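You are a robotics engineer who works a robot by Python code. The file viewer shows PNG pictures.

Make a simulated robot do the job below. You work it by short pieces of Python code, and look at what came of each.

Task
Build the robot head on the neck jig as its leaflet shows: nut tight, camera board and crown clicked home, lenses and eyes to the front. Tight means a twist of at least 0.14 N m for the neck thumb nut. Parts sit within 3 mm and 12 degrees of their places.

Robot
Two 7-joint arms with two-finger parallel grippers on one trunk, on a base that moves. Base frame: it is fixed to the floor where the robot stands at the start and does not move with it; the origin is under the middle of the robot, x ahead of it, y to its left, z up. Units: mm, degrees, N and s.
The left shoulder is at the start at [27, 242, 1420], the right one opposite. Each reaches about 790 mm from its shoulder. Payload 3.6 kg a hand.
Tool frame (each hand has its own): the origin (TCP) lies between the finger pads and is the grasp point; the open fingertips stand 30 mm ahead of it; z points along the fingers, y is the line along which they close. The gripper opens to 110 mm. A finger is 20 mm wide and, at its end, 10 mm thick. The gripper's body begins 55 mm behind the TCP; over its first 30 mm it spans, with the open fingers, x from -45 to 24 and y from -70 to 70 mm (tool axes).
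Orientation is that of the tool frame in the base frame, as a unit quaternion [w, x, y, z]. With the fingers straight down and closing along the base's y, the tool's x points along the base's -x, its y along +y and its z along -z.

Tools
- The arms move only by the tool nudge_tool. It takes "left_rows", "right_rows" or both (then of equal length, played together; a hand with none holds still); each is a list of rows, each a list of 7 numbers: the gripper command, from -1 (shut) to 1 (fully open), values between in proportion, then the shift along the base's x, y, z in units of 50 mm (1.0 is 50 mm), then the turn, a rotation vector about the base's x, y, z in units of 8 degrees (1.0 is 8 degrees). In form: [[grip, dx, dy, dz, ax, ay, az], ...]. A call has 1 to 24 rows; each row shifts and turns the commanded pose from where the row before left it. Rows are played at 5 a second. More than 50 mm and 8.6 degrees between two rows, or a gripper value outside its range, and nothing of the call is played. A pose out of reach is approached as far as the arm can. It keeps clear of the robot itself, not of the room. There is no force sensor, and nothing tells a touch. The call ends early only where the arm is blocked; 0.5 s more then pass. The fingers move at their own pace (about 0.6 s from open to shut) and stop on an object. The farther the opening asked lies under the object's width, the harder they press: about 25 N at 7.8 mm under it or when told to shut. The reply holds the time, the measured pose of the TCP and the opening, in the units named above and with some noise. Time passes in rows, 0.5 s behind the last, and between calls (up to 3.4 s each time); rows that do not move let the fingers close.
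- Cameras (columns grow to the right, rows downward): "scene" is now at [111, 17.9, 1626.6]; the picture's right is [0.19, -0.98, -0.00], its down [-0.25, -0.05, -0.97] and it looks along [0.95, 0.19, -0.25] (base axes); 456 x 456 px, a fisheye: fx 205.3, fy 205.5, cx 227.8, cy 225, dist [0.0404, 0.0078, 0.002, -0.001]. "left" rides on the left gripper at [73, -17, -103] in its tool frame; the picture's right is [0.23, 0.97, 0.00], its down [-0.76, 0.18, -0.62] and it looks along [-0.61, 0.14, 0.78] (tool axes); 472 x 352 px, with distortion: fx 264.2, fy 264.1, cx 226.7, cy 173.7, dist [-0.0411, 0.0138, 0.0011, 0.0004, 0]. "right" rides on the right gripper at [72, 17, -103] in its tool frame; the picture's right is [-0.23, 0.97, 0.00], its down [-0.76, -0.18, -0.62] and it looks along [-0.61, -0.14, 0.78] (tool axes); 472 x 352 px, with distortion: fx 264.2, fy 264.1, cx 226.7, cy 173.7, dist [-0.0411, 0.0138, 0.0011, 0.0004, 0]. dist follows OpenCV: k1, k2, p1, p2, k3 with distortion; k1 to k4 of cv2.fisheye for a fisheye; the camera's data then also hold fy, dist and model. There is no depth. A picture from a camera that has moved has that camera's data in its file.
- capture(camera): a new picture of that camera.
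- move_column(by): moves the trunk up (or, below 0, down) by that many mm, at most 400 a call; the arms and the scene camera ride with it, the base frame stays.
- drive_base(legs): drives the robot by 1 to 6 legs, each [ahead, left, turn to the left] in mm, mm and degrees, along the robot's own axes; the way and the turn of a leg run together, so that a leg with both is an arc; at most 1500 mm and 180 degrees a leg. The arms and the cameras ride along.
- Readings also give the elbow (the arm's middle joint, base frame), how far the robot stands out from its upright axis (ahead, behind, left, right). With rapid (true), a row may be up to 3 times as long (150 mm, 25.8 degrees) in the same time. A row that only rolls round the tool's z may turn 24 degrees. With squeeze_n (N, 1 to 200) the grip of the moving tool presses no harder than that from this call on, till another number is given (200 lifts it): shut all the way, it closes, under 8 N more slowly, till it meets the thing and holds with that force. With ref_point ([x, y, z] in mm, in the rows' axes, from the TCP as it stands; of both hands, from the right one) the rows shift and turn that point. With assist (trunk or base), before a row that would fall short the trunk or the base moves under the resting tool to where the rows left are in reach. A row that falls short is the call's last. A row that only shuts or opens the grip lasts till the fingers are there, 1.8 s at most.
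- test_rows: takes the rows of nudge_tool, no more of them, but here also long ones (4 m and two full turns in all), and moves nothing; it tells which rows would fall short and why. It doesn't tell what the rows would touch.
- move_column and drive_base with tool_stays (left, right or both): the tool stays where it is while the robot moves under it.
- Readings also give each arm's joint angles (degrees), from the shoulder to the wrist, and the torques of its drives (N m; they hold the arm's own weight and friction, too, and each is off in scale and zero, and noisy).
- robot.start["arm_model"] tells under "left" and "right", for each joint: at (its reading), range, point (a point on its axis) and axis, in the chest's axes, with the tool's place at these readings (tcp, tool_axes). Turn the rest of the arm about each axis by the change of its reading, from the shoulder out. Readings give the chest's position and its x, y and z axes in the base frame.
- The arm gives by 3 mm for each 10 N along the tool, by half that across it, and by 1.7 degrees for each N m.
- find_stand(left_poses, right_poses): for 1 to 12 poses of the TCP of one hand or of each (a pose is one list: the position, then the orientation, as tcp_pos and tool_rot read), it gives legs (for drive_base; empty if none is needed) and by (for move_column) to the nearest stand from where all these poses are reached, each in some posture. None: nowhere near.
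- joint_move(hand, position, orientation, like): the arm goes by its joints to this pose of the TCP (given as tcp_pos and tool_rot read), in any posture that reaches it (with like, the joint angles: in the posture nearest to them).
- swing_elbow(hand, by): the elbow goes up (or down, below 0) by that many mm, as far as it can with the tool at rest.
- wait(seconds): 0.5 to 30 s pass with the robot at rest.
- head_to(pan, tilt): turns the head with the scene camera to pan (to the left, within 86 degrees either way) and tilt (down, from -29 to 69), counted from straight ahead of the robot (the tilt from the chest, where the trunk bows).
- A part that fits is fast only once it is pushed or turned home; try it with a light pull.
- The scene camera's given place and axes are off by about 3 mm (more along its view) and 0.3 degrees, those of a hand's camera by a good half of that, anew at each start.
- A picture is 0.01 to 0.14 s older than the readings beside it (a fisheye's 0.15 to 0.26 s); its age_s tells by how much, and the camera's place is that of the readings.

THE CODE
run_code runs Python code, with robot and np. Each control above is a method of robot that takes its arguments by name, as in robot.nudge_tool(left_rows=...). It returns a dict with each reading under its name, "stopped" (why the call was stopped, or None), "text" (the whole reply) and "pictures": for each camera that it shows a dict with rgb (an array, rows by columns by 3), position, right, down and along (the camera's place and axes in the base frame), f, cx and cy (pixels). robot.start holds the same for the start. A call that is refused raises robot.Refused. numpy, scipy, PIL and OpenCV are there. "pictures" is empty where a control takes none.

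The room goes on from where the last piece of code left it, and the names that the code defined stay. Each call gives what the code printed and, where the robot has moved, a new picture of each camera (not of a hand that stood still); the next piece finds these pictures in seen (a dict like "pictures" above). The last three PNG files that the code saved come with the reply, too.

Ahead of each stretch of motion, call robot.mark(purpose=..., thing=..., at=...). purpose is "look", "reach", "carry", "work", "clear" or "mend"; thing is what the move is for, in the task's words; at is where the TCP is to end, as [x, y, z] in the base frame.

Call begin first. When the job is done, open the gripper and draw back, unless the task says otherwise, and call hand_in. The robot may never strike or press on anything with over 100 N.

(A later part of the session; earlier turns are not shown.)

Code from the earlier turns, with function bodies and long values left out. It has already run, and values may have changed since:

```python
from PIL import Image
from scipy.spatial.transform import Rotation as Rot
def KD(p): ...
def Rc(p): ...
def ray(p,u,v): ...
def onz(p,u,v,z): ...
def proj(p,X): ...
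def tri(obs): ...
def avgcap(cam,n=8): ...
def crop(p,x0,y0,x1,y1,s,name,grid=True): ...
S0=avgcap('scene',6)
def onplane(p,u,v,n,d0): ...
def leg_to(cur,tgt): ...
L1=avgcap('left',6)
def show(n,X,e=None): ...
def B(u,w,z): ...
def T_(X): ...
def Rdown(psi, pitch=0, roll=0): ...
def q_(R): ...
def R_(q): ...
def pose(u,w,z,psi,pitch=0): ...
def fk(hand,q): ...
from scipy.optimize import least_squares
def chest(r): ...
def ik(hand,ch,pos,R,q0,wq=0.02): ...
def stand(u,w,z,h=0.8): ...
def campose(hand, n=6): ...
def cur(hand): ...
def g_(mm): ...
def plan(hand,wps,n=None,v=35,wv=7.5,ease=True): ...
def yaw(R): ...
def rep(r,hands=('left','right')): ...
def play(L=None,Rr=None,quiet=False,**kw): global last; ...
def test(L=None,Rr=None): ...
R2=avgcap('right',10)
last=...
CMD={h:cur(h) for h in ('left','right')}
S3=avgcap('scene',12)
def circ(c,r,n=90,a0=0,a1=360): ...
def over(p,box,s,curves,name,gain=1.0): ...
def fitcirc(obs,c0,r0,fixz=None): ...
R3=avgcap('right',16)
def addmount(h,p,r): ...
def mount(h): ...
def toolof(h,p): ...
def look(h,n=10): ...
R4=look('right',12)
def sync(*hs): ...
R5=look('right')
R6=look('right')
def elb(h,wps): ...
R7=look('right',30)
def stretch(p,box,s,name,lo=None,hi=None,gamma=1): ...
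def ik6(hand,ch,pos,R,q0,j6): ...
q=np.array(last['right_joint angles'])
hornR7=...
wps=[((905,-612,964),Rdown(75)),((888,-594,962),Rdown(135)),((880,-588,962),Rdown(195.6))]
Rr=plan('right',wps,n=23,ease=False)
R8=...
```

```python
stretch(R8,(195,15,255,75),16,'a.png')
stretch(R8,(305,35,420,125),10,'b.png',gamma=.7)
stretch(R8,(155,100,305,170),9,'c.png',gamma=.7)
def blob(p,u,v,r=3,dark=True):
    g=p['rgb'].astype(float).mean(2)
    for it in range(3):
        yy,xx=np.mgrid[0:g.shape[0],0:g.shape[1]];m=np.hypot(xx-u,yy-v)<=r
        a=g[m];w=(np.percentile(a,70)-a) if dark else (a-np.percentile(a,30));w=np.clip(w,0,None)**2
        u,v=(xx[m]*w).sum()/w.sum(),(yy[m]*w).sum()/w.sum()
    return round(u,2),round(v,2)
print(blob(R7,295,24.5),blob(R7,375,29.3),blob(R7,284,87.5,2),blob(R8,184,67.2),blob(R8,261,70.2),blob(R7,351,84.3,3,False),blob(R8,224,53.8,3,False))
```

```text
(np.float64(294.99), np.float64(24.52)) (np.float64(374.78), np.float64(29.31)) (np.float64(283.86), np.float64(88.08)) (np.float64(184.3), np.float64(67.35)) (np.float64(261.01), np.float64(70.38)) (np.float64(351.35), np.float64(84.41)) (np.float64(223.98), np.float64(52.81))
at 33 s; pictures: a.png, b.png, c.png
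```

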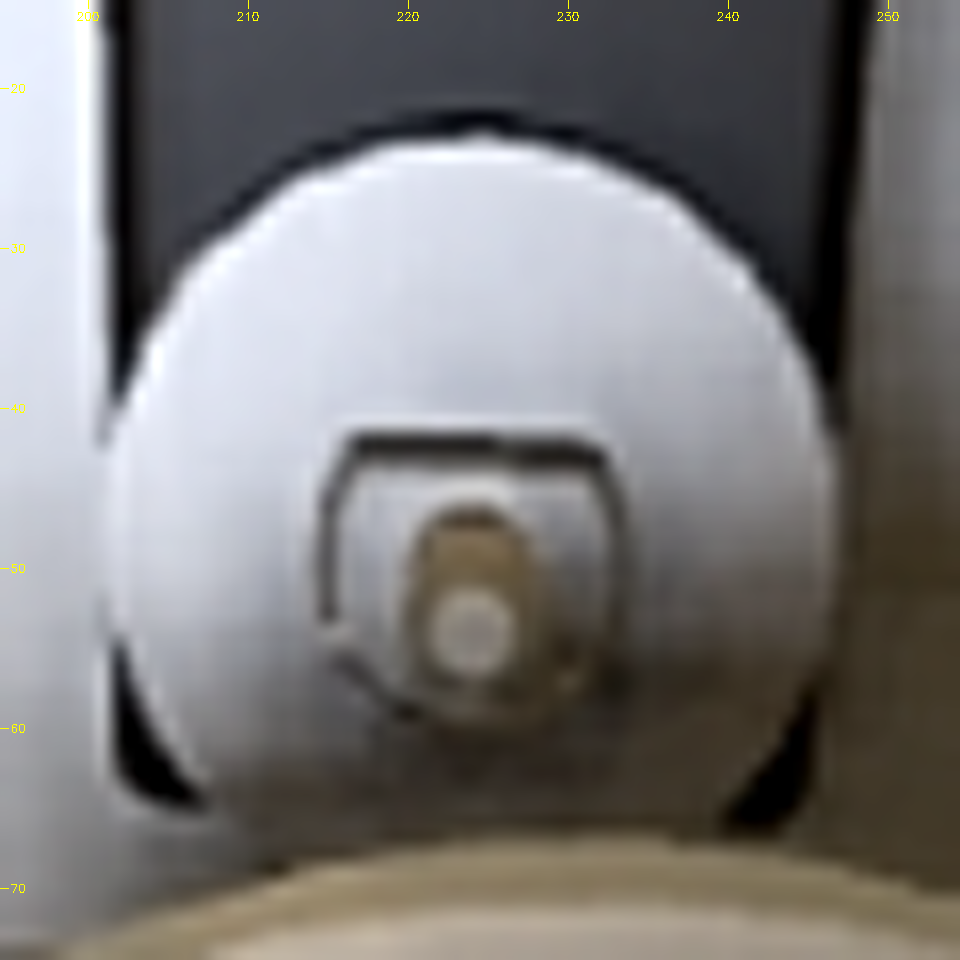

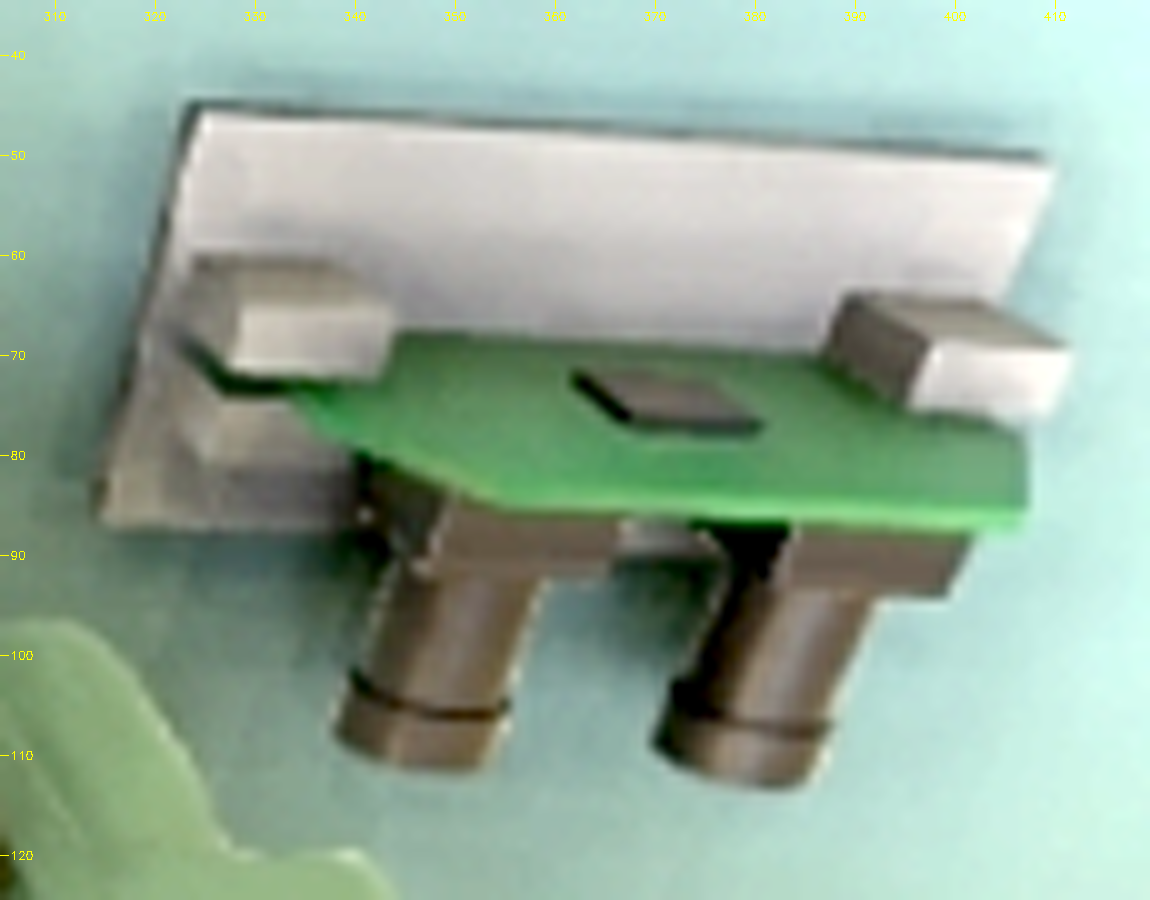

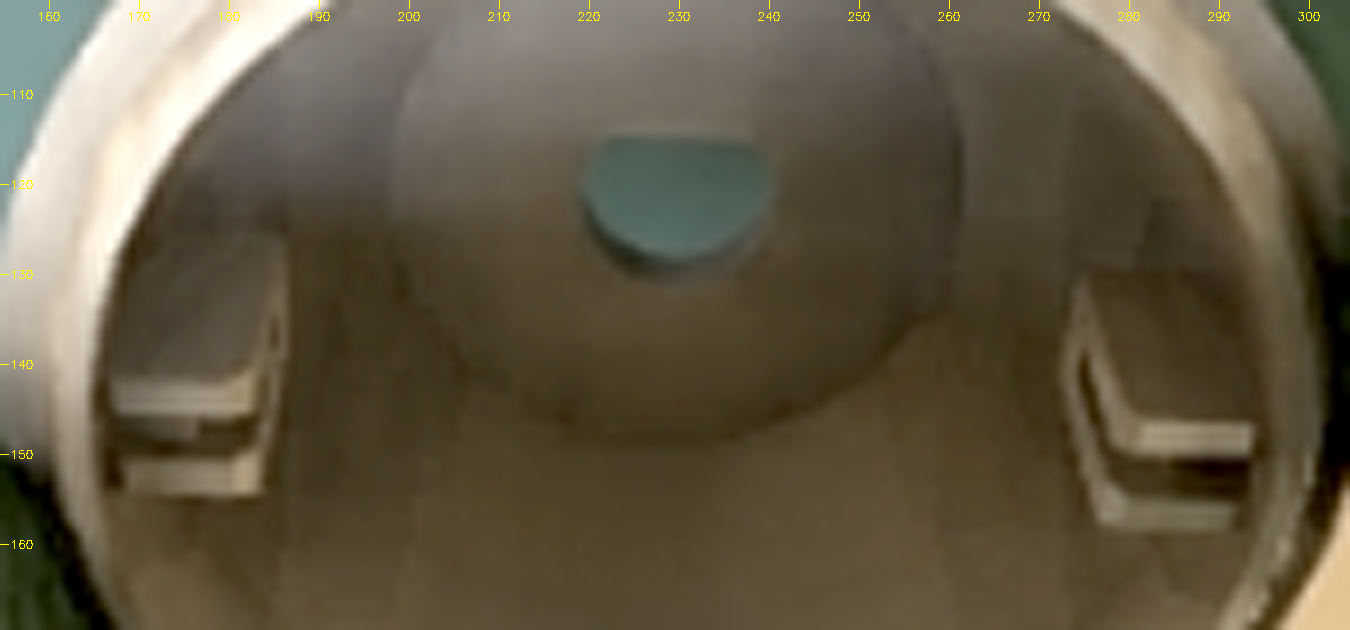

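```python
def adj(p,dm,dv=np.zeros(6)):
    # dm: mount error in camera axes (mm, deg); dv: error of this view's pose at the TCP, base axes
    q=dict(p);R0=Rc(p);pos=p['position']+R0@dm[:3];R=R0@Rot.from_rotvec(np.radians(dm[3:])).as_matrix()
    if np.any(dv):
        c=p['position']+127*R0[:,2];Rv=Rot.from_rotvec(np.radians(dv[3:])).as_matrix();pos=c+Rv@(pos-c)+dv[:3];R=Rv@R
    q['position']=pos;q['right'],q['down'],q['along']=R.T;return q
def BA(views,pts,sp=0.4,sv=(0.6,0.1),verbose=True):
    names=list(pts);vn=list(views)
    X0=[tri([(views[v],*uv) for v,uv in pts[n].items()])[0] for n in names]
    def f(x):
        dm=x[:6];dv=x[6:6+6*len(vn)].reshape(-1,6);X=x[6+6*len(vn):].reshape(-1,3)
        V={v:adj(views[v],dm,dv[i]) for i,v in enumerate(vn)}
        o=[dm[:3]/1.5,dm[3:]/0.17,(dv[:,:3]/sv[0]).ravel(),(dv[:,3:]/sv[1]).ravel()]
        for j,n in enumerate(names):
            for v,uv in pts[n].items(): o.append((proj(V[v],X[j])[0]-uv)/sp)
        return np.concatenate(o)
    o=least_squares(f,np.r_[np.zeros(6+6*len(vn))+1e-6,np.ravel(X0)]);x=o.x
    sd=np.sqrt(np.diag(np.linalg.inv(o.jac.T@o.jac)))
    dm=x[:6];dv=x[6:6+6*len(vn)].reshape(-1,6);X=x[6+6*len(vn):].reshape(-1,3)
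    V={v:adj(views[v],dm,dv[i]) for i,v in enumerate(vn)}
    if verbose:
        print('mount',dm,'sd',sd[:6],'cost',round(2*o.cost,1))
        for i,v in enumerate(vn): print(v,dv[i])
        for j,n in enumerate(names): print(n,T_(X[j]),[np.round(proj(V[v],X[j])[0]-uv,1).tolist() for v,uv in pts[n].items()])
    return dm,V,{n:T_(X[j]) for j,n in enumerate(names)}
VR={'R3':R3,'R4':R4,'R5':R5,'R7':R7,'R8':R8}
PR={'sFR':{'R7':(294.99,24.52),'R8':(261.0,70.4)},'sFL':{'R7':(374.78,29.31),'R8':(184.3,67.35)},'sBR':{'R7':(283.9,88),'R8':(269.3,-0.5)},
'stud':{'R7':(351.4,84.4),'R8':(224.0,54.0)},'pFL':{'R7':(383.8,20.8),'R8':(177.4,73.6)},
'hBL':{'R7':(230.6,49.3),'R8':(324.7,45.7)},'hFL':{'R7':(232.9,2.6),'R8':(315,87)},
'bL':{'R7':(209.8,34.8),'R8':(355.5,84.6)},'bR':{'R7':(149.3,33),'R8':(406,87)},
'flat':{'R3':(248,130.2),'R4':(229.8,87.3),'R5':(225.8,115.7)},
'sA':{'R3':(227.6,134.3),'R4':(185.3,109.4),'R5':(170.4,147.8)},'sB':{'R3':(266,156.7),'R4':(273.5,114.9),'R5':(279.6,154.2)}}
dmR,V,X=BA(VR,PR)
hornR8=[(224,22.6),(214,25),(206,31),(201.5,42),(202,54),(206,63.5),(241,63),(246,53),(246.3,42),(242,32),(234,25)]
print(fitcirc([(V['R7'],hornR7),(V['R8'],hornR8)],(914,-584,895),14))
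```

```text
mount [-2.61 -0.12 -0.13 -0.02 -0.    0.15] sd [0.93 1.22 1.33 0.14 0.14 0.16] cost 23.1
R3 [ 0.56 -0.37  0.26 -0.03 -0.06 -0.02]
R4 [-0.54  0.91 -0.31  0.02  0.02  0.  ]
R5 [-0.02 -0.53  0.05 -0.   -0.   -0.  ]
R7 [ 0.08 -0.02  0.42  0.03  0.03  0.04]
R8 [-0.08  0.02 -0.42 -0.02 -0.02 -0.04]
sFR [ 892.79 -613.26  854.67] [[0.0, -0.0], [0.0, -0.0]]
sFL [ 892.82 -552.92  854.66] [[0.1, -0.0], [0.1, -0.1]]
sBR [ 940.8  -613.26  854.83] [[0.1, -0.1], [0.1, -0.1]]
stud [ 916.96 -583.14  907.85] [[0.0, -0.0], [0.0, -0.0]]
pFL [ 887.14 -546.97  852.26] [[0.3, -0.1], [0.3, -0.3]]
hBL [ 912.76 -659.83  852.34] [[-0.1, 0.1], [-0.1, 0.1]]
hFL [ 881.07 -659.71  853.72] [[-0.1, 0.0], [-0.1, 0.0]]
bL [ 896.24 -674.47  888.72] [[-0.6, 0.4], [-0.6, 0.3]]
bR [ 896.31 -712.57  887.26] [[0.3, -0.3], [0.4, -0.2]]
flat [1109.1  -722.27  854.92] [[-0.1, 0.1], [-0.0, -0.1], [0.0, 0.1]]
sA [1092.15 -744.4   884.88] [[-0.0, 0.1], [0.0, -0.0], [-0.0, -0.0]]
sB [1132.   -706.63  886.03] [[-0.1, 0.1], [0.1, -0.1], [-0.1, 0.0]]
(array([ 917.16, -583.01,  894.48,   13.9 ]), np.float64(0.19894139821884377))
at 33 s; pictures: none, as the robot has not moved
```

```python
def subedge(p,u,v,du,dv,L=2.5,chan=None):
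    from scipy.ndimage import map_coordinates
    g=p['rgb'].astype(float); g=g.mean(2) if chan is None else g@np.array(chan,float)
    n=np.hypot(du,dv);du/=n;dv/=n;t=np.linspace(-L,L,int(20*L)+1)
    a=map_coordinates(g,[v+t*dv,u+t*du],order=3);d=np.abs(np.gradient(a));w=np.clip(d-0.6*d.max(),0,None)
    k=(w*t).sum()/w.sum();return (u+k*du,v+k*dv)
def edges(p,pts,c,L=2.0,chan=None): return [subedge(p,u,v,u-c[0],v-c[1],L,chan) for u,v in pts]
V8=V['R8'];V6=adj(R6,dmR)
P8,Rt8=toolof('right',R8);P6,_=toolof('right',R6);print(T_(P8),T_(P6))
dz=T_(P8)[2]-0.42-890.7
lip8=edges(R8,[(230,88.5),(250,90.5),(270,99),(285,111),(293,126),(210,91.5),(192,99),(178,111),(168,126),(165,143)],(230,145))
lip8+=edges(R8,[(200,194.5),(215,198.8),(232,199.7),(250,197.3),(268,190.5),(282,180)],(230,145),1.5)
for zz in (884,885.5,887): print(zz,fitcirc([(V8,lip8[:10])],(882,-588,950),33,zz+dz))
fl=edges(R8,[(198,120),(201,135),(210,144),(220,147.8),(232,148.3),(245,145),(256,136.5),(261.5,120),(259,106),(200,107)],(230,120),2)
print('floor',fitcirc([(V8,fl)],(882,-588,950),18,854.9+dz))
ho=edges(R8,[(219.2,120),(220.3,116.5),(240.3,120),(239.5,117)],(229.7,120.5),1.5);print(np.round(ho,1))
print('hole',fitcirc([(V8,ho+[(229.5,130.8),(223,128.3),(236,128.3)])],(882,-588,950),6,854.9+dz))
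fa=[T_(onz(V8,*subedge(R8,u,114.7,0,1,1.5),854.9+dz)) for u in (223,226,230,234,237)];print(np.array(fa))
A=T_(onz(V8,175.5,148.2,885.4+dz));Bq=T_(onz(V8,285.3,152.4,885.4+dz));print(A,Bq,np.degrees(np.arctan2((A-Bq)[1],(A-Bq)[0])),np.linalg.norm(A-Bq))
print([T_(onz(V8,*subedge(R8,u,41.5,0,1,1.2),894.5)) for u in (217,221,228,231)],T_(onz(V8,214.3,49,894.5)),T_(onz(V8,233.8,49,894.5)))
```

```text
[ 882.75 -588.07  963.22] [1115.22 -722.49  889.96]
884 (array([ 881.71, -587.82,  950.  ,   33.24]), np.float64(0.014837551990058399))
885.5 (array([ 882.71, -587.73,  950.  ,   32.79]), np.float64(0.01463795211398775))
887 (array([ 883.71, -587.65,  950.  ,   32.34]), np.float64(0.014438352237943392))
floor (array([ 883.6 , -587.73,  950.  ,   18.84]), np.float64(0.32769385193243905))
[[219.5 120. ]
 [220.4 116.5]
 [240.9 120. ]
 [239.6 117. ]]
hole (array([ 884.39, -587.83,  950.  ,    6.28]), np.float64(0.1356866380310136))
[[ 888.44 -583.61  927.  ]
 [ 888.5  -585.34  927.  ]
 [ 888.54 -587.65  927.  ]
 [ 888.43 -589.98  927.  ]
 [ 888.25 -591.73  927.  ]]
[ 884.21 -560.36  957.5 ] [ 883.75 -615.15  957.5 ] 89.5197609646756 54.789201866927364
[array([ 920.68, -578.77,  894.5 ]), array([ 920.78, -581.18,  894.5 ]), array([ 920.82, -585.4 ,  894.5 ]), array([ 920.64, -587.23,  894.5 ])] [ 916.36 -577.21  894.5 ] [ 916.83 -589.14  894.5 ]
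at 33 s; pictures: none, as the robot has not moved
```

```python
def rel(h,d,dyaw=0): return (T_(CMD[h][0])+np.array(d,float),Rot.from_euler('z',dyaw,degrees=True)*CMD[h][1])
HOLE8=np.array([884.3,-587.8,927.0])
# the hole in camera axes
hole_c=Rc(V8).T@(B(*HOLE8)-V8['position'])
Rr=plan('right',[rel('right',(27,4,-2)),rel('right',(32.7,4.7,-7),0.3),rel('right',(32.7,4.7,-15),0.3)],n=5)
robot.mark(purpose='carry',thing='chin shell onto the horn',at=B(*rel('right',(32.7,4.7,-29))[0]).tolist())
play(None,Rr)
R9=look('right',16);V9=adj(R9,dmR)
print('hole',T_(V9['position']+Rc(V9)@hole_c))
over(V9,(200,95,260,145),16,[circ((917,-583.1,907.9),1.5,20),circ((917,-583.1,894.5),6,40)],'a.png',2.5)
```

```text
t 34.8 stopped None
right uwz [ 913.4 -583.9  947.9] cmd [ 912.7 -583.3  947. ] yaw -164.0 tilt(0.3,0.1) w 73.6 
   q [19.5, 27.0, -40.1, 115.3, 85.4, -138.0, -94.8] tq [8.46, 0.41, 3.13, 5.28, -0.15, -0.06, -0.43] elb [ 713. -787. 1071.]
right tool by cam [ 914.6  -585.31  948.1 ] yaw -164.08 tilt(0.41,0.00)
hole [ 916.5  -584.98  912.34]
at 35 s; pictures: scene, right, a.png
```

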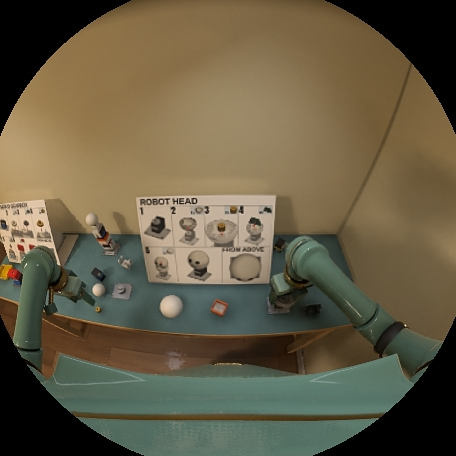

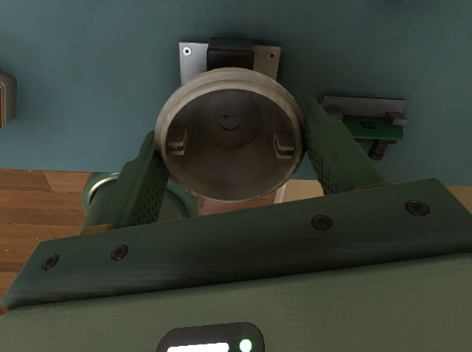

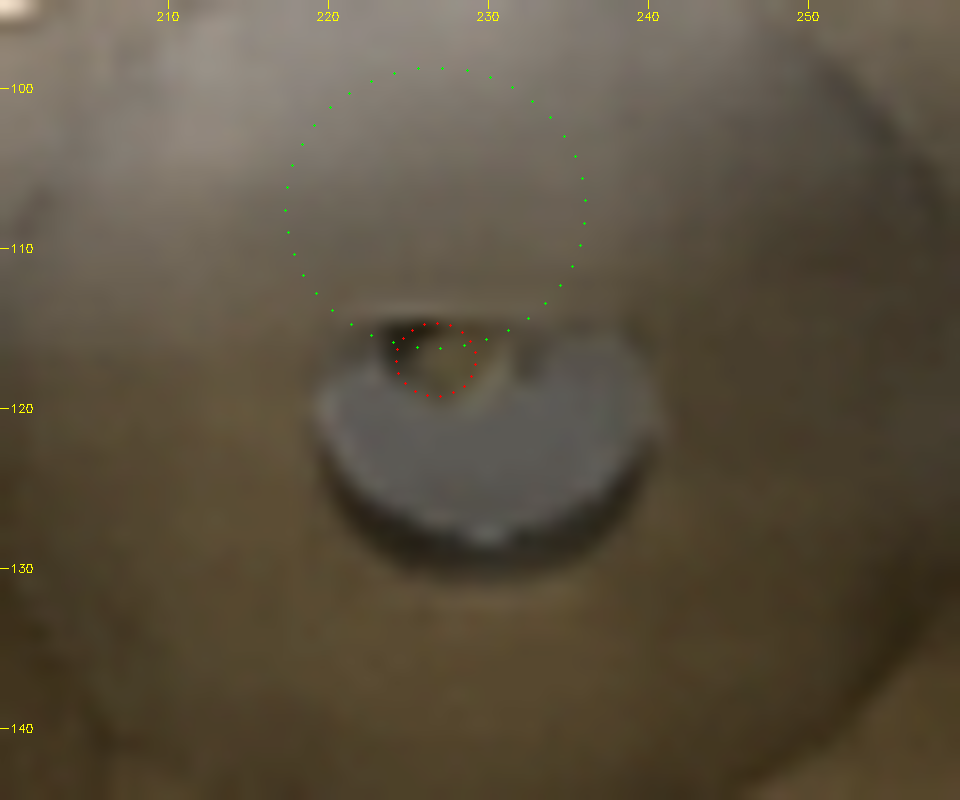

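```python
KP={'sFR':(892.8,-613.26,854.7),'sFL':(892.8,-552.92,854.7),'sBR':(940.8,-613.26,854.7),'sBL':(940.8,-552.92,854.7),'stud':(917.0,-583.1,907.85),'hBL':(912.76,-659.83,852.34),'hFL':(881.07,-659.71,853.0)}
def reloc(p,dm,obs,sp=0.3,sv=(0.8,0.15)):
    def f(dv):
        q=adj(p,dm,dv);return np.r_[dv[:3]/sv[0],dv[3:]/sv[1],np.concatenate([(proj(q,B(*KP[n]))[0]-uv)/sp for n,uv in obs.items()])]
    o=least_squares(f,np.zeros(6)+1e-6);print('reloc',T_(o.x[:3]),o.x[3:],'res',(o.fun[6:]*sp).round(1));return adj(p,dm,o.x)
def screws(p,dm,names):
    q=adj(p,dm);o={}
    for n in names:
        u,v=proj(q,B(*KP[n]))[0];o[n]=blob(p,u,v,2.6)
    return o
ob=screws(R9,dmR,['sBL','sBR']);ob['stud']=(227.3,116.8);print(ob)
V9=reloc(R9,dmR,ob);H=T_(V9['position']+Rc(V9)@hole_c);print(H)
d=np.array([917,-583.1,902.5])-H
play(None,plan('right',[rel('right',(d[0],d[1],-3)),rel('right',d)],n=3))
R10=look('right',16)
stretch(R10,(205,100,255,140),20,'a.png')
V10=reloc(R10,dmR,screws(R10,dmR,['sBL','sBR']));print(T_(V10['position']+Rc(V10)@hole_c),proj(V10,B(*KP['stud'])))
```

```text
{'sBL': (np.float64(186.56), np.float64(50.92)), 'sBR': (np.float64(271.51), np.float64(55.15)), 'stud': (227.3, 116.8)}
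reloc [-0.01  0.39  0.16] [0.12 0.03 0.04] res [-0.2 -0.  -0.1 -0.   0.2  0.1]
[ 916.5 -584.5  912.5]
t 35.7 stopped None
right uwz [ 914.  -583.9  939.5] cmd [ 913.2 -581.9  937. ] yaw -163.9 tilt(0.3,0.1) w 73.6 
   q [18.7, 26.2, -40.2, 113.8, 82.2, -135.6, -97.5] tq [7.89, -0.23, 1.88, 5.11, -0.04, -0.01, -0.37] elb [ 713. -785. 1066.]
right tool by cam [ 914.87 -582.54  938.82] yaw -163.96 tilt(0.30,-0.08)
reloc [ 0.95 -0.48 -0.06] [-0.   -0.06  0.01] res [-0.  -0.   0.1 -0.1]
[ 917.77 -582.64  902.93] [[230.72 126.43]]
at 36 s; pictures: scene, right, a.png
```

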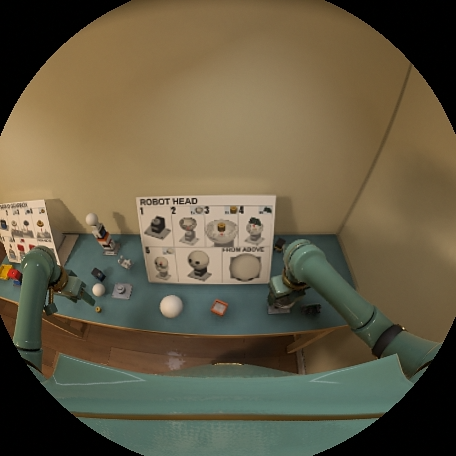

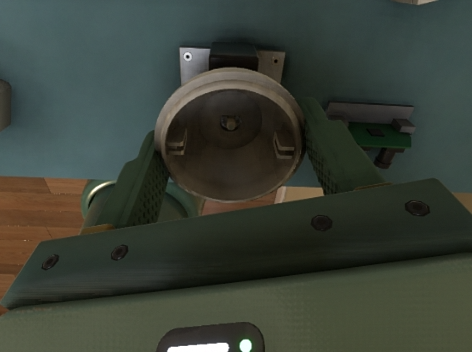

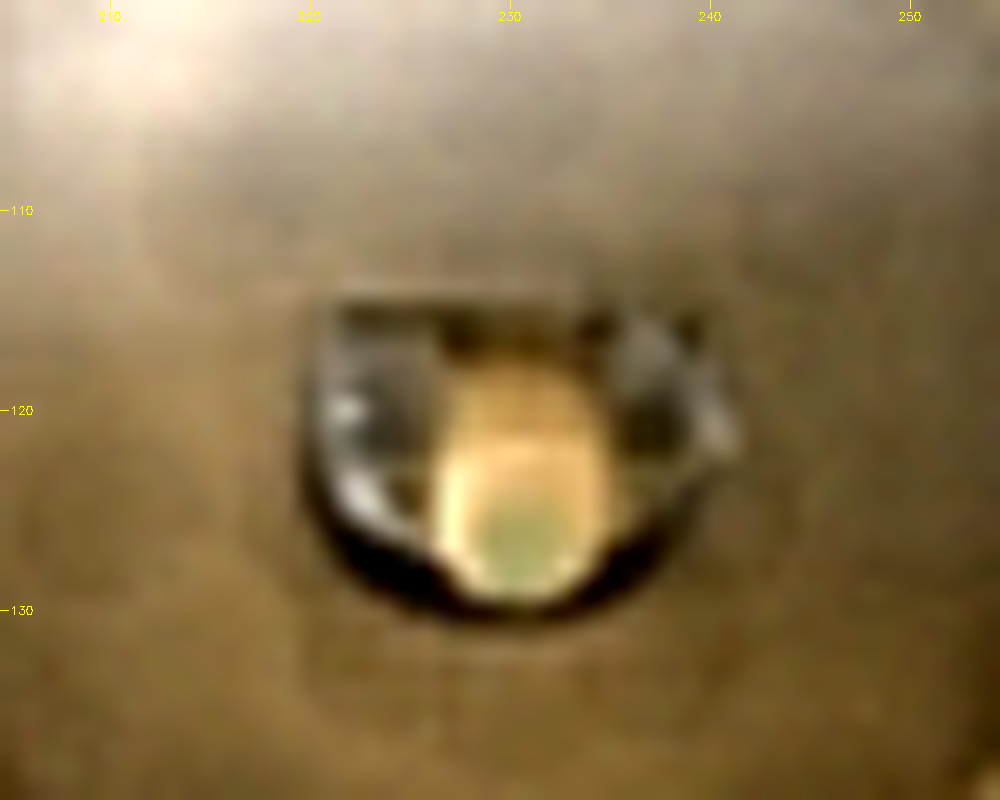

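```python
robot.mark(purpose='work',thing='chin shell onto the horn',at=B(*rel('right',(-.6,-.45,-7))[0]).tolist())
play(None,plan('right',[rel('right',(-.6,-.45,-1.5)),rel('right',(-.6,-.45,-7))],n=4))
R11=look('right',16)
stretch(R11,(205,100,255,140),20,'a.png')
V11=reloc(R11,dmR,screws(R11,dmR,['sBL','sBR']));print(T_(V11['position']+Rc(V11)@hole_c),proj(V11,B(*KP['stud'])))
Image.fromarray(np.vstack([crop(R10,140,40,320,210,3,None,False),crop(R11,140,40,320,210,3,None,False)])).save('b.png')
```

```text
t 36.6 stopped None
right uwz [ 914.6 -583.7  938. ] cmd [ 912.6 -582.3  930. ] yaw -164.0 tilt(0.7,-0.0) w 73.6 
   q [18.5, 26.2, -40.2, 113.5, 81.4, -134.8, -98.3] tq [4.63, 0.32, -0.16, 1.41, -0.05, 0.21, -0.43] elb [ 712. -783. 1070.]
right tool by cam [ 914.46 -583.67  936.13] yaw -163.96 tilt(0.50,-0.04)
reloc [0.92 0.38 0.45] [ 0.04 -0.05 -0.  ] res [-0.2 -0.1  0.2  0. ]
[ 917.44 -582.87  900.61] [[230.41 127.81]]
at 37 s; pictures: scene, a.png, b.png
```

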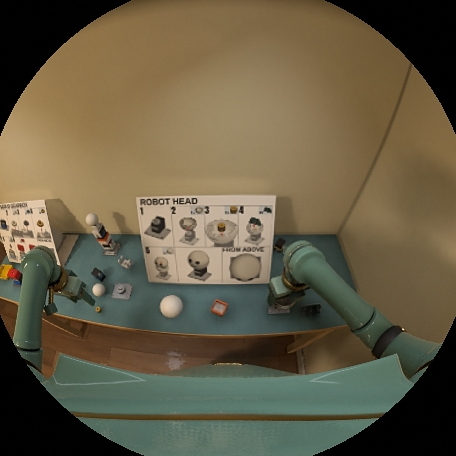

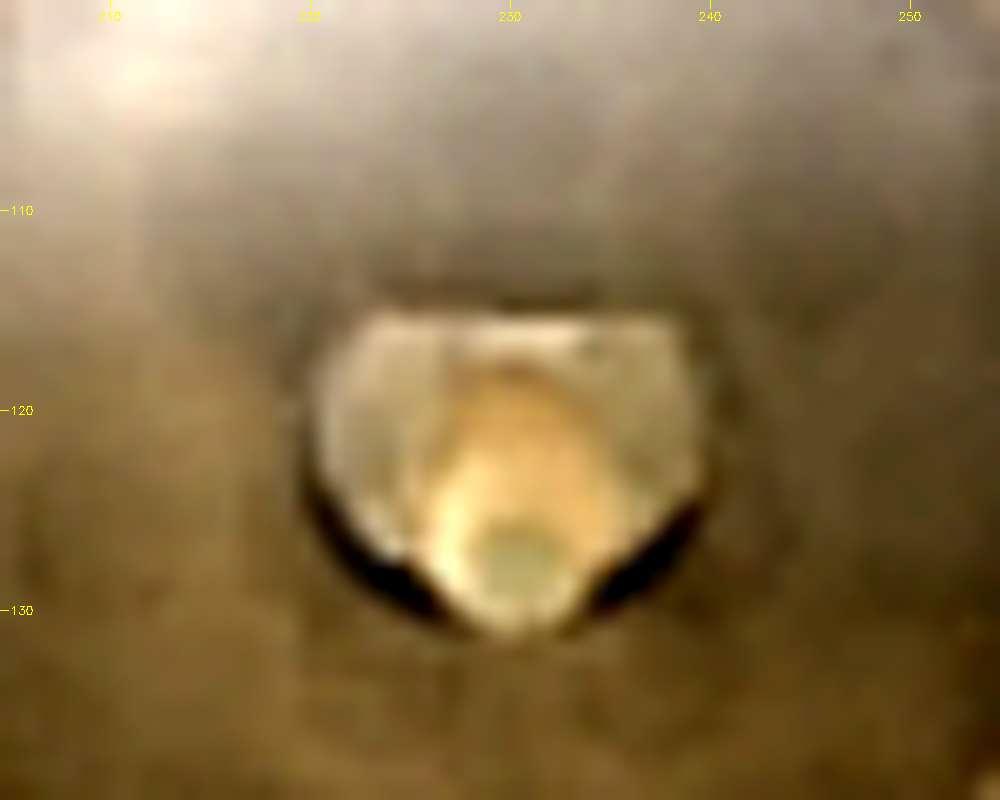

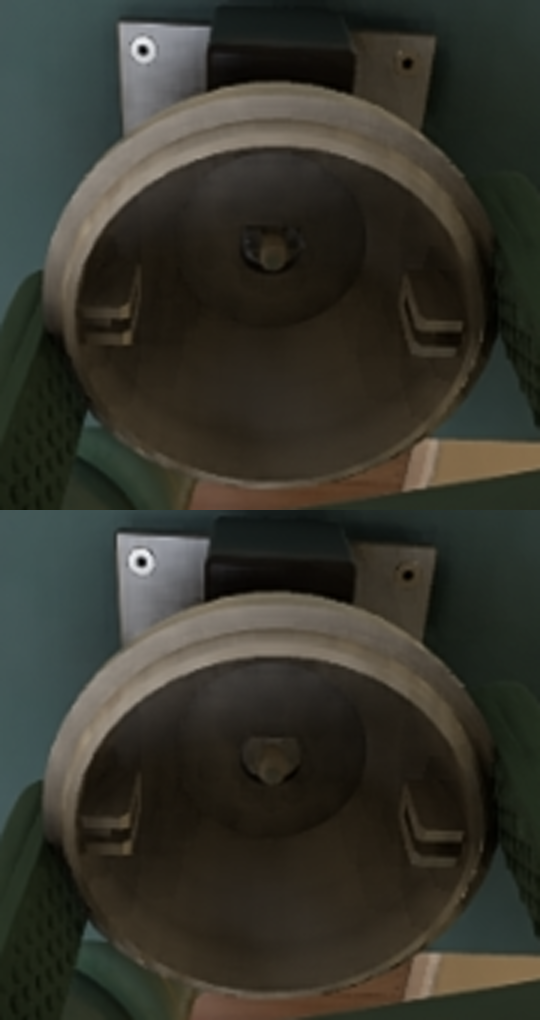

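```python
L4=look('left',16)
stretch(L4,(70,85,190,205),9,'a.png',gamma=.8)
stretch(L4,(260,110,380,245),8,'b.png',gamma=.8)
stretch(R2,(320,80,472,200),8,'c.png',gamma=.7)
```

```text
left tool by cam [858.95  27.79 975.9 ] yaw 0.04 tilt(0.09,0.20)
at 37 s; pictures: a.png, b.png, c.png
```

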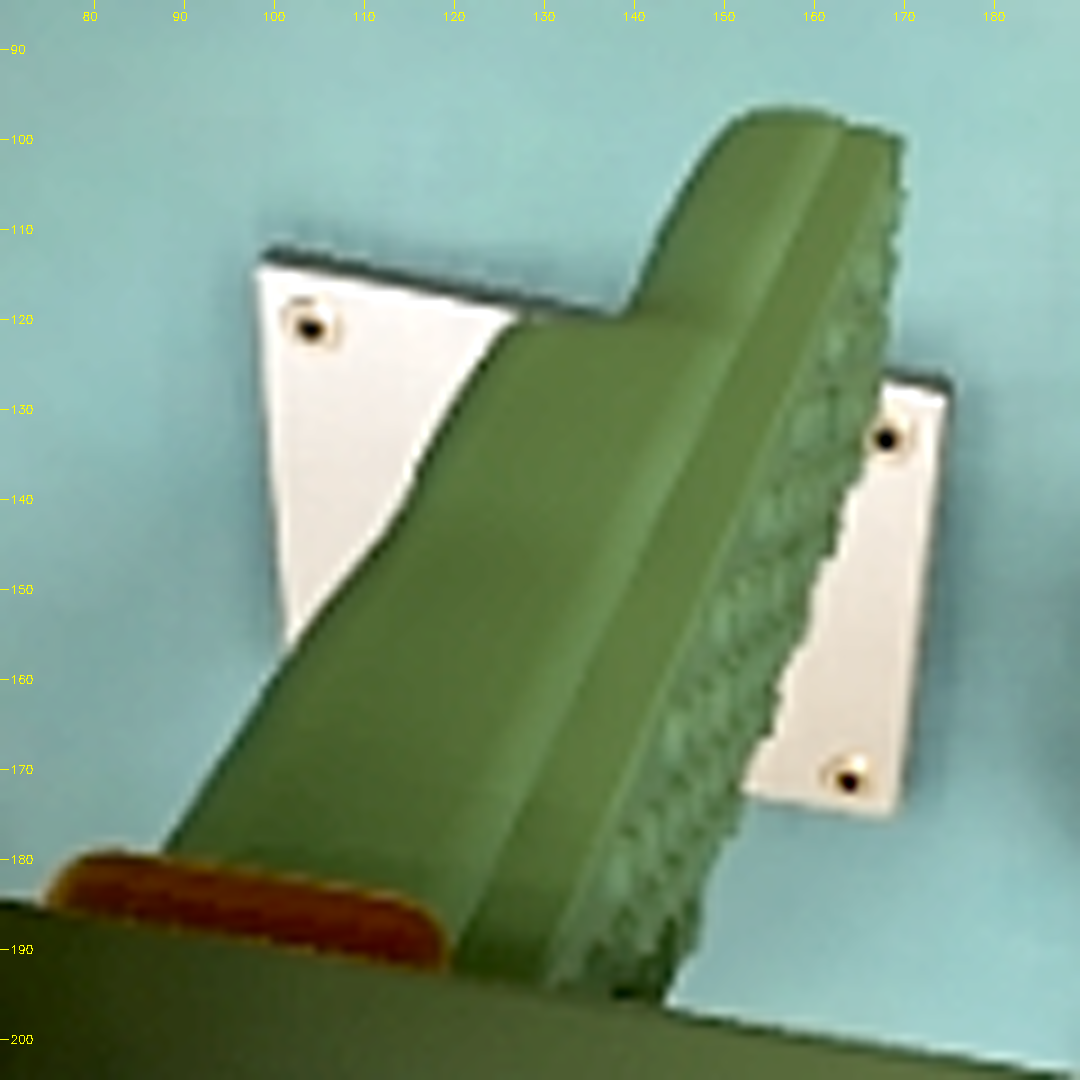

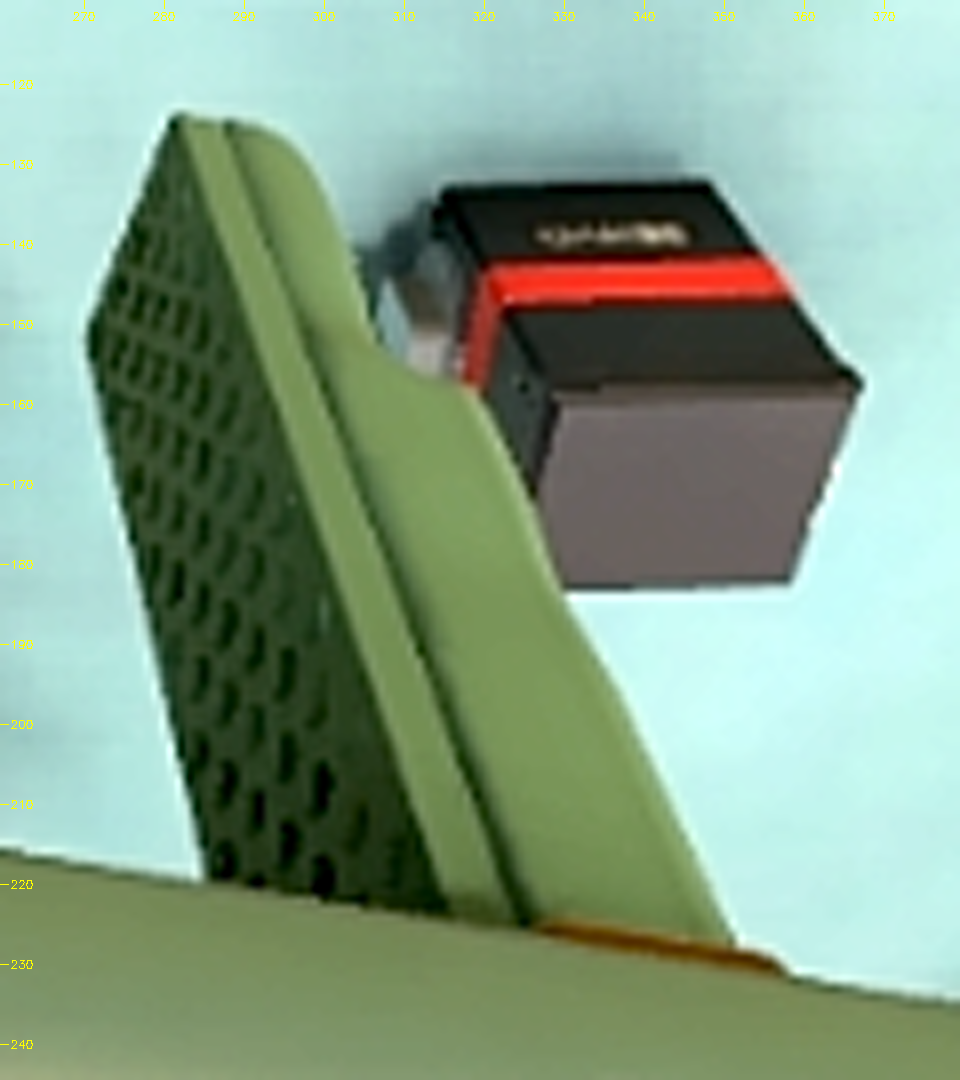

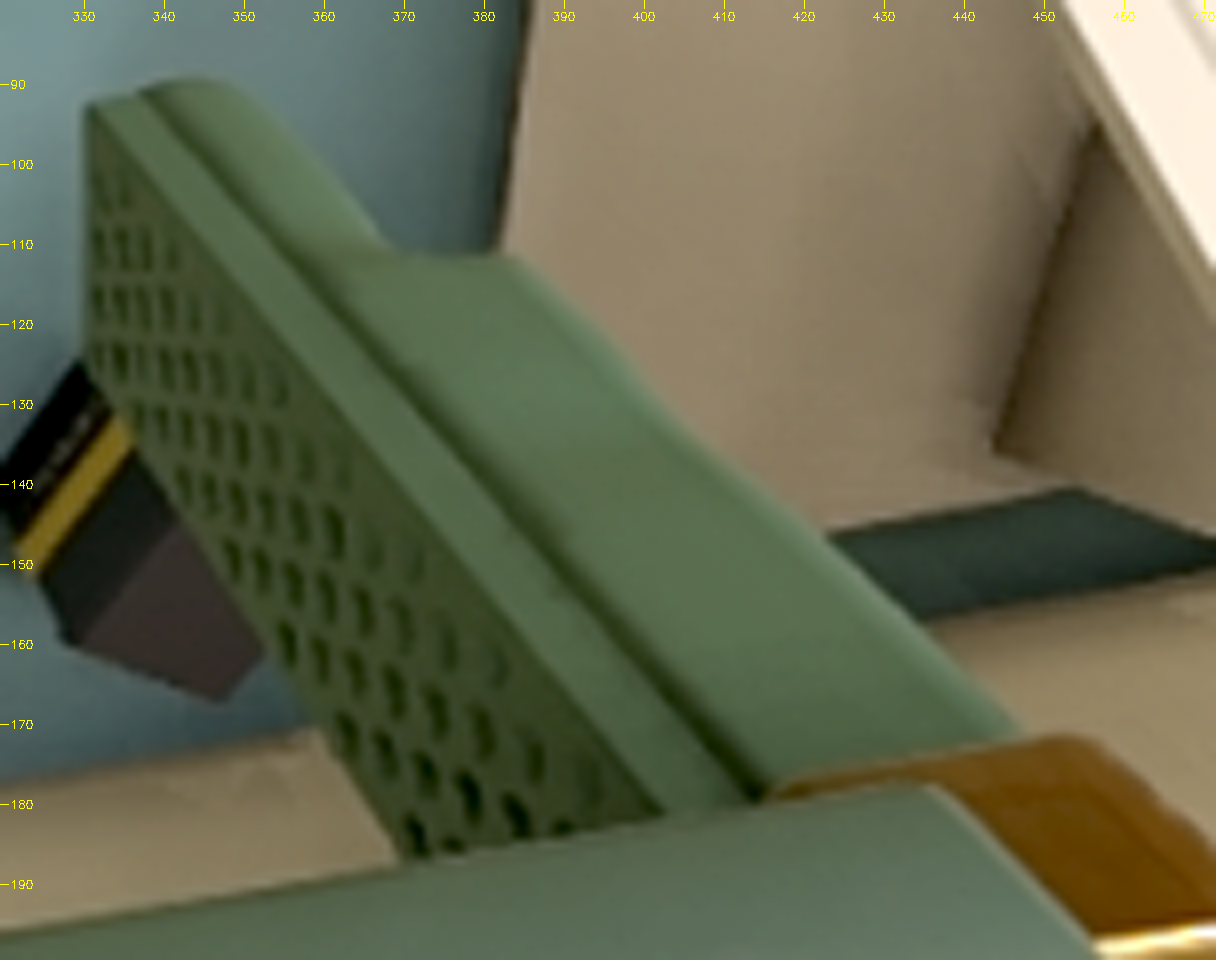

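```python
def toolcam(h,p,dm=np.zeros(6)):
    t,Rm=mount(h);q=dict(p);q['position']=t;q['right'],q['down'],q['along']=Rm.as_matrix().T;return adj(q,dm)
print(mount('left')[0],mount('right')[0])
fl_=[((10,-29.85,30),(169.7,99.7)),((10,29.85,30),(281.7,124)),((-10,29.85,30),(270.3,152)),((10,55.05,30),(322.5,133)),((-10,55.05,30),(309,159.5))]
fr_=[((10,55.05,30),(330.3,92.3)),((-10,55.05,30),(330,124.5)),((10,47.5,30),(316,94.5)),((-10,47.5,30),(316.3,127))]
for h,p,F,dm in (('left',L4,fl_,np.zeros(6)),('right',R2,fr_,np.zeros(6)),('right',R2,fr_,dmR)):
    q=toolcam(h,p,dm);print(h,[(proj(q,X_)[0]-uv).round(1) for X_,uv in F])
def f(dm): return np.r_[dm[:3]/1.5,dm[3:]/.17,np.concatenate([(proj(toolcam('left',L4,dm),X_)[0]-uv)/.5 for X_,uv in fl_])]
o=least_squares(f,np.zeros(6)+1e-6);dmL=o.x;print(dmL,(o.fun[6:]*.5).round(1))
q=toolcam('left',L4,dmL)
for uv in [(288,124.5),(297,129),(302,141),(306,152),(311,156),(319,158.5),(324,169),(329,182),(337,195),(351,227)]:
    X_=onplane(q,*uv,np.array([1,0,0.]),9);print(uv,'thick %.1f from tip %.1f'%(X_[1]-29.85,30-X_[2]))
for uv in [(151,98),(145,106),(139,119),(127,120),(118,132),(113,143),(102,155),(88,178)]:
    X_=onplane(q,*uv,np.array([1,0,0.]),9);print(uv,'thick %.1f from tip %.1f'%(-X_[1]-29.85,30-X_[2]))
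V4=adj(L4,dmL)
stretch(L4,(200,62,245,107),18,'a.png')
for z in (861,863,865): print(T_(onz(V4,223,85.4,z)))
```

```text
[  73.76  -17.64 -104.29] [  71.98   17.15 -104.42]
left [array([7.9, 5.1]), array([0.3, 3.1]), array([0.3, 3.2]), array([-0.1,  3. ]), array([-0.6,  3.3])]
right [array([-6.4, -0.8]), array([-5.7,  0.2]), array([-6.6, -0. ]), array([-5.4,  0.3])]
right [array([-1.7, -0.9]), array([-1.4,  0.1]), array([-2., -0.]), array([-1.1,  0.2])]
[ 1.9   0.63  6.61 -0.13  0.01  0.14] [ 1.6  0.1 -0.8 -0.9 -1.1  0.7  0.7 -0.7 -0.4  1. ]
(288, 124.5) thick 5.0 from tip -2.3
(297, 129) thick 9.6 from tip 0.9
(302, 141) thick 9.5 from tip 13.5
(306, 152) thick 9.1 from tip 23.7
(311, 156) thick 11.0 from tip 26.5
(319, 158.5) thick 14.9 from tip 27.3
(324, 169) thick 14.9 from tip 35.5
(329, 182) thick 14.3 from tip 44.7
(337, 195) thick 15.3 from tip 52.5
(351, 227) thick 14.8 from tip 69.1
(151, 98) thick 10.2 from tip 0.7
(145, 106) thick 10.8 from tip 10.7
(139, 119) thick 10.2 from tip 24.0
(127, 120) thick 14.6 from tip 26.8
(118, 132) thick 15.1 from tip 37.3
(113, 143) thick 14.4 from tip 45.3
(102, 155) thick 15.5 from tip 53.6
(88, 178) thick 15.3 from tip 66.2
[866.33  28.71 861.  ]
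[865.61  28.56 863.  ]
[864.89  28.41 865.  ]
at 37 s; pictures: a.png
```

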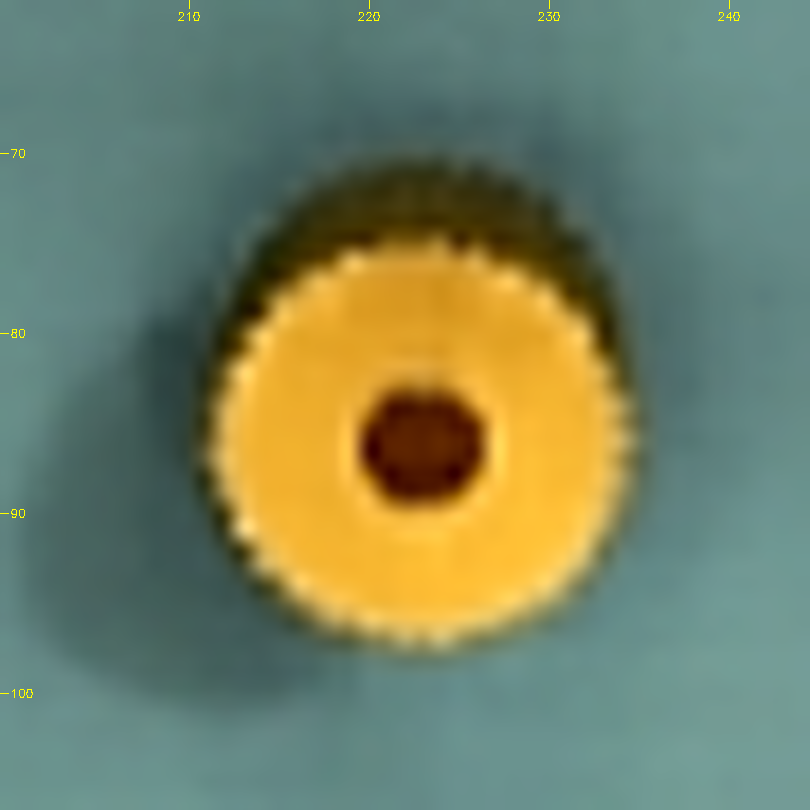

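```python
def f(x):
    dm=x[:6];return np.r_[dm[:3]/1.5,dm[3:]/.17,x[7]/1.0,np.concatenate([(proj(toolcam('left',L4,dm),np.array(X_)+[0,np.sign(X_[1])*x[6],x[7]])[0]-uv)/.5 for X_,uv in fl_])]
o=least_squares(f,np.zeros(8)+1e-6);dmL=o.x[:6];print(o.x,(o.fun[7:]*.5).round(1))
V4=adj(L4,dmL);V1=adj(L1,dmL)
top4=edges(L4,[(223+11.8*np.cos(a),85.8+11.2*np.sin(a)) for a in np.radians(np.arange(0,360,20))],(223,85.8),1.5,chan=(1,0,-1))
ims=[]
for h in (12,14,16):
    c,e=fitcirc([(V4,top4)],(864,28,849+h),10,849+h);print(h,c,e)
    ims.append(over(V4,(205,64,241,104),12,[circ(c[:3],c[3],40),circ((c[0],c[1],849),c[3],40)],None,1.3))
ims2=[]
for h in (12,14,16):
    c1=T_(onz(V1,437,83.4,849+h));ims2.append(over(V1,(416,64,452,104),12,[circ(c1,10,40),circ((c1[0],c1[1],849),10,40)],None,1.3))
Image.fromarray(np.vstack([np.hstack(ims),np.hstack(ims2)])).save('a.png')
```

```text
[ 1.93  1.82  0.72 -0.08  0.04  0.04  2.07  0.25] [ 0.1  0.   0.3 -0.2  0.3  0.2 -0.  -0.2 -0.6  0.3]
12 [866.09  28.49 861.     9.61] 0.09631785674610967
14 [865.36  28.34 863.     9.52] 0.09544056075274011
16 [864.64  28.19 865.     9.43] 0.09456326475936176
at 37 s; pictures: a.png
```

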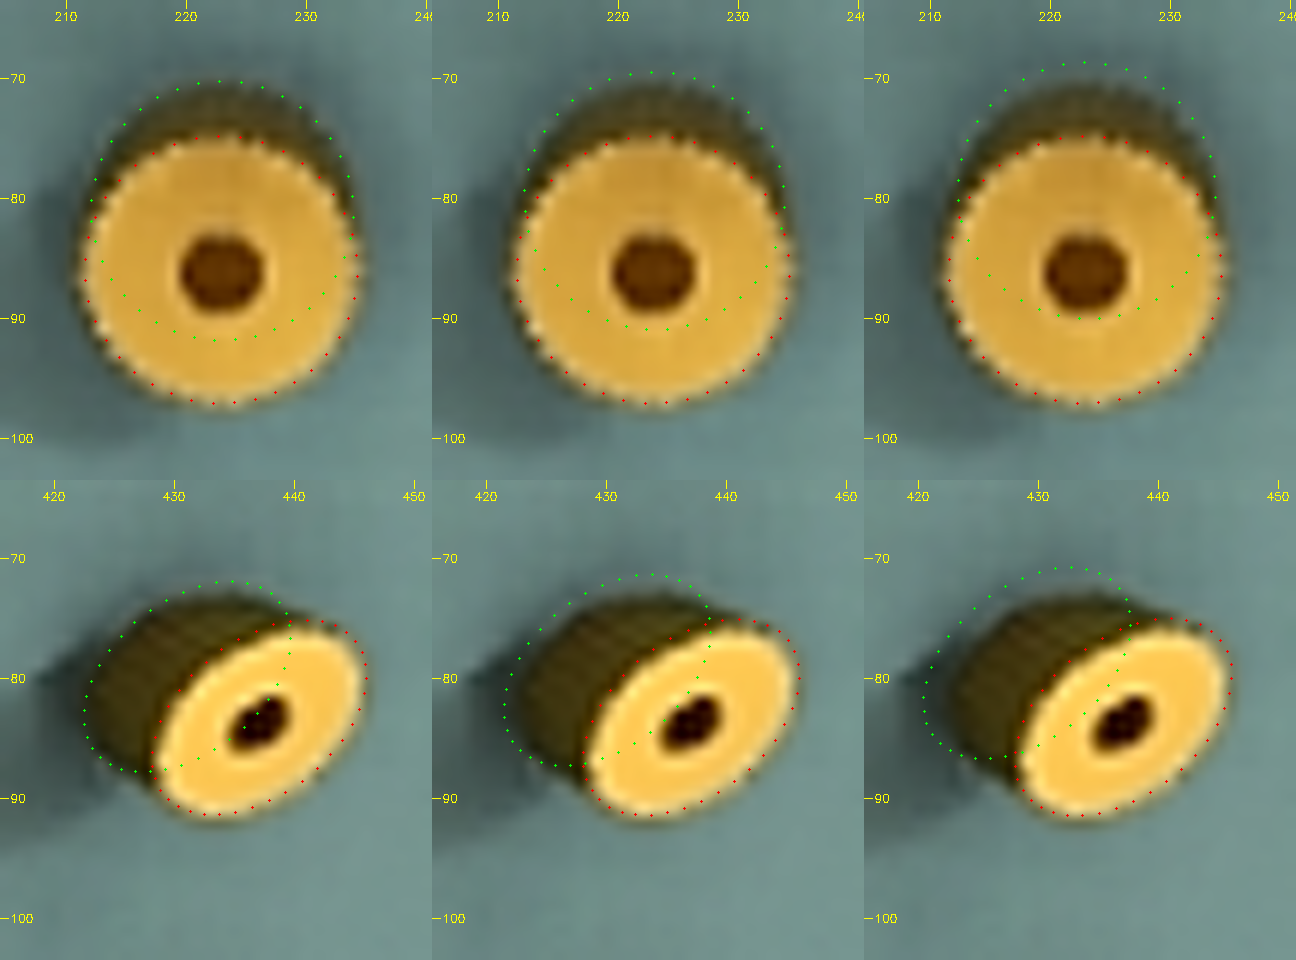

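```python
q=toolcam('left',L4,dmL)
for uv,sg in [((297,129),1),((302,141),1),((306,152),1),((319,158.5),1),((145,106),-1),((139,119),-1),((127,120),-1)]:
    X_=onplane(q,*uv,np.array([1,0,0.]),9);print(uv,'thick %.1f from tip %.1f'%(sg*X_[1]-29.85,30-X_[2]))
q=np.array(last['right_joint angles'])
for p in [(917,-583,968),(940,-630,966),(955,-680,958),(950,-730,942),(935,-770,930),(900,-770,925),(888,-693,925),(888,-693,945),(888,-693,965),(900,-630,985),(908,-583,990),(908,-583,965)]:
    print(p,[ik6('right',chest(last),B(*p),Rdown(180),q,j6)[2] for j6 in (-135,-141,-150)])
elb('left',[((866,28,884),Rdown(0)),((890,-250,985),Rdown(-20)),((917,-583,975),Rdown(-40)),((917,-583,935),Rdown(-40)),((917,-583,935),Rdown(-140))])
```

```text
(297, 129) thick 11.6 from tip 0.0
(302, 141) thick 11.5 from tip 13.2
(306, 152) thick 11.0 from tip 24.0
(319, 158.5) thick 17.1 from tip 27.7
(145, 106) thick 12.5 from tip 10.7
(139, 119) thick 11.9 from tip 24.6
(127, 120) thick 16.5 from tip 27.6
(917, -583, 968) [array([ 745., -808., 1098.]), array([ 733., -794., 1084.]), array([ 716., -770., 1066.])]
(940, -630, 966) [array([ 729., -819., 1096.]), array([ 719., -802., 1082.]), array([ 706., -774., 1064.])]
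(955, -680, 958) [array([ 709., -821., 1089.]), array([ 702., -801., 1075.]), array([ 694., -767., 1057.])]
(950, -730, 942) [array([ 679., -814., 1075.]), array([ 675., -788., 1061.]), array([ 675., -737., 1043.])]
(935, -770, 930) [array([ 653., -804., 1064.]), array([ 654., -772., 1050.]), array([ 673., -683., 1034.])]
(900, -770, 925) [array([ 618., -801., 1059.]), array([ 619., -768., 1045.]), array([ 641., -674., 1028.])]
(888, -693, 925) [array([ 625., -801., 1059.]), array([ 617., -768., 1045.]), array([ 613., -678., 1027.])]
(888, -693, 945) [array([ 640., -831., 1077.]), array([ 632., -807., 1063.]), array([ 623., -767., 1045.])]
(888, -693, 965) [array([ 654., -853., 1096.]), array([ 647., -835., 1081.]), array([ 638., -806., 1063.])]
(900, -630, 985) [array([ 720., -848., 1114.]), array([ 710., -835., 1099.]), array([ 698., -815., 1081.])]
(908, -583, 990) [array([ 760., -824., 1118.]), array([ 749., -813., 1104.]), array([ 735., -795., 1086.])]
(908, -583, 965) [array([ 738., -809., 1096.]), array([ 725., -795., 1081.]), array([ 707., -771., 1063.])]
   (866, 28, 884) [   1.    8.   32.  102.   56. -131.   17.] 0.0 [ 621. -120. 1032.]
   (890, -250, 985) [  16.   25.  -34.  124.  104. -162.  100.] 0.1 [ 699.  -63. 1063.]
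   (917, -583, 975) [  50.  -20.  -74.   64.   81. -119.   75.] 0.1 [ 824. -309. 1155.]
   (917, -583, 935) [  53.  -19.  -84.   58.   81. -104.   69.] 0.0 [ 830. -310. 1163.]
   (917, -583, 935) [  57.  -19.  -88.   58.   85. -101.  -30.] 0.1 [ 838. -309. 1173.]
at 37 s; pictures: none, as the robot has not moved
```

```python
robot.mark(purpose='clear',thing='chin shell',at=B(925,-770,930).tolist())
play(None,[[g_(73.6)-0.3,0,0,4/50,0,0,0],[g_(90),0,0,0,0,0,0],[g_(90),0,0,0,0,0,0]],quiet=True)
print(last['right_grip_width'])
sync('right','left')
Rr=plan('right',[((917,-584,968),Rdown(196),g_(90)),((942,-635,967),Rdown(192),g_(85)),((952,-700,954),Rdown(186),g_(70)),((925,-770,930),Rdown(180),g_(56))],n=11)
L=plan('left',[((865.5,28.5,905),Rdown(-20),g_(40))],n=8)
if test(L,Rr):
    robot.mark(purpose='reach',thing='neck thumb nut (left hand); the right hand goes on toward the camera board',at=B(865.5,28.5,905).tolist())
    play(L,Rr);print(last['stands out'])
    L5=look('left',12);R12=look('right',16)
    crop(L5,170,70,290,170,8,'a.png');crop(R12,40,30,240,200,6,'b.png')
```

```text
90.3
Traceback (most recent call last):
  File "code34", line 8, in <module>
    if test(L,Rr):
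       ~~~~^^^^^^
  File "code11", line 59, in test
    t=robot.test_rows(**a)['text'];print('test:',t);return t.startswith('every row')
      ~~~~~~~~~~~~~~~^^^^^
Refused: give rows for one hand, or as many for the one as for the other
at 38 s; pictures: scene, right
```

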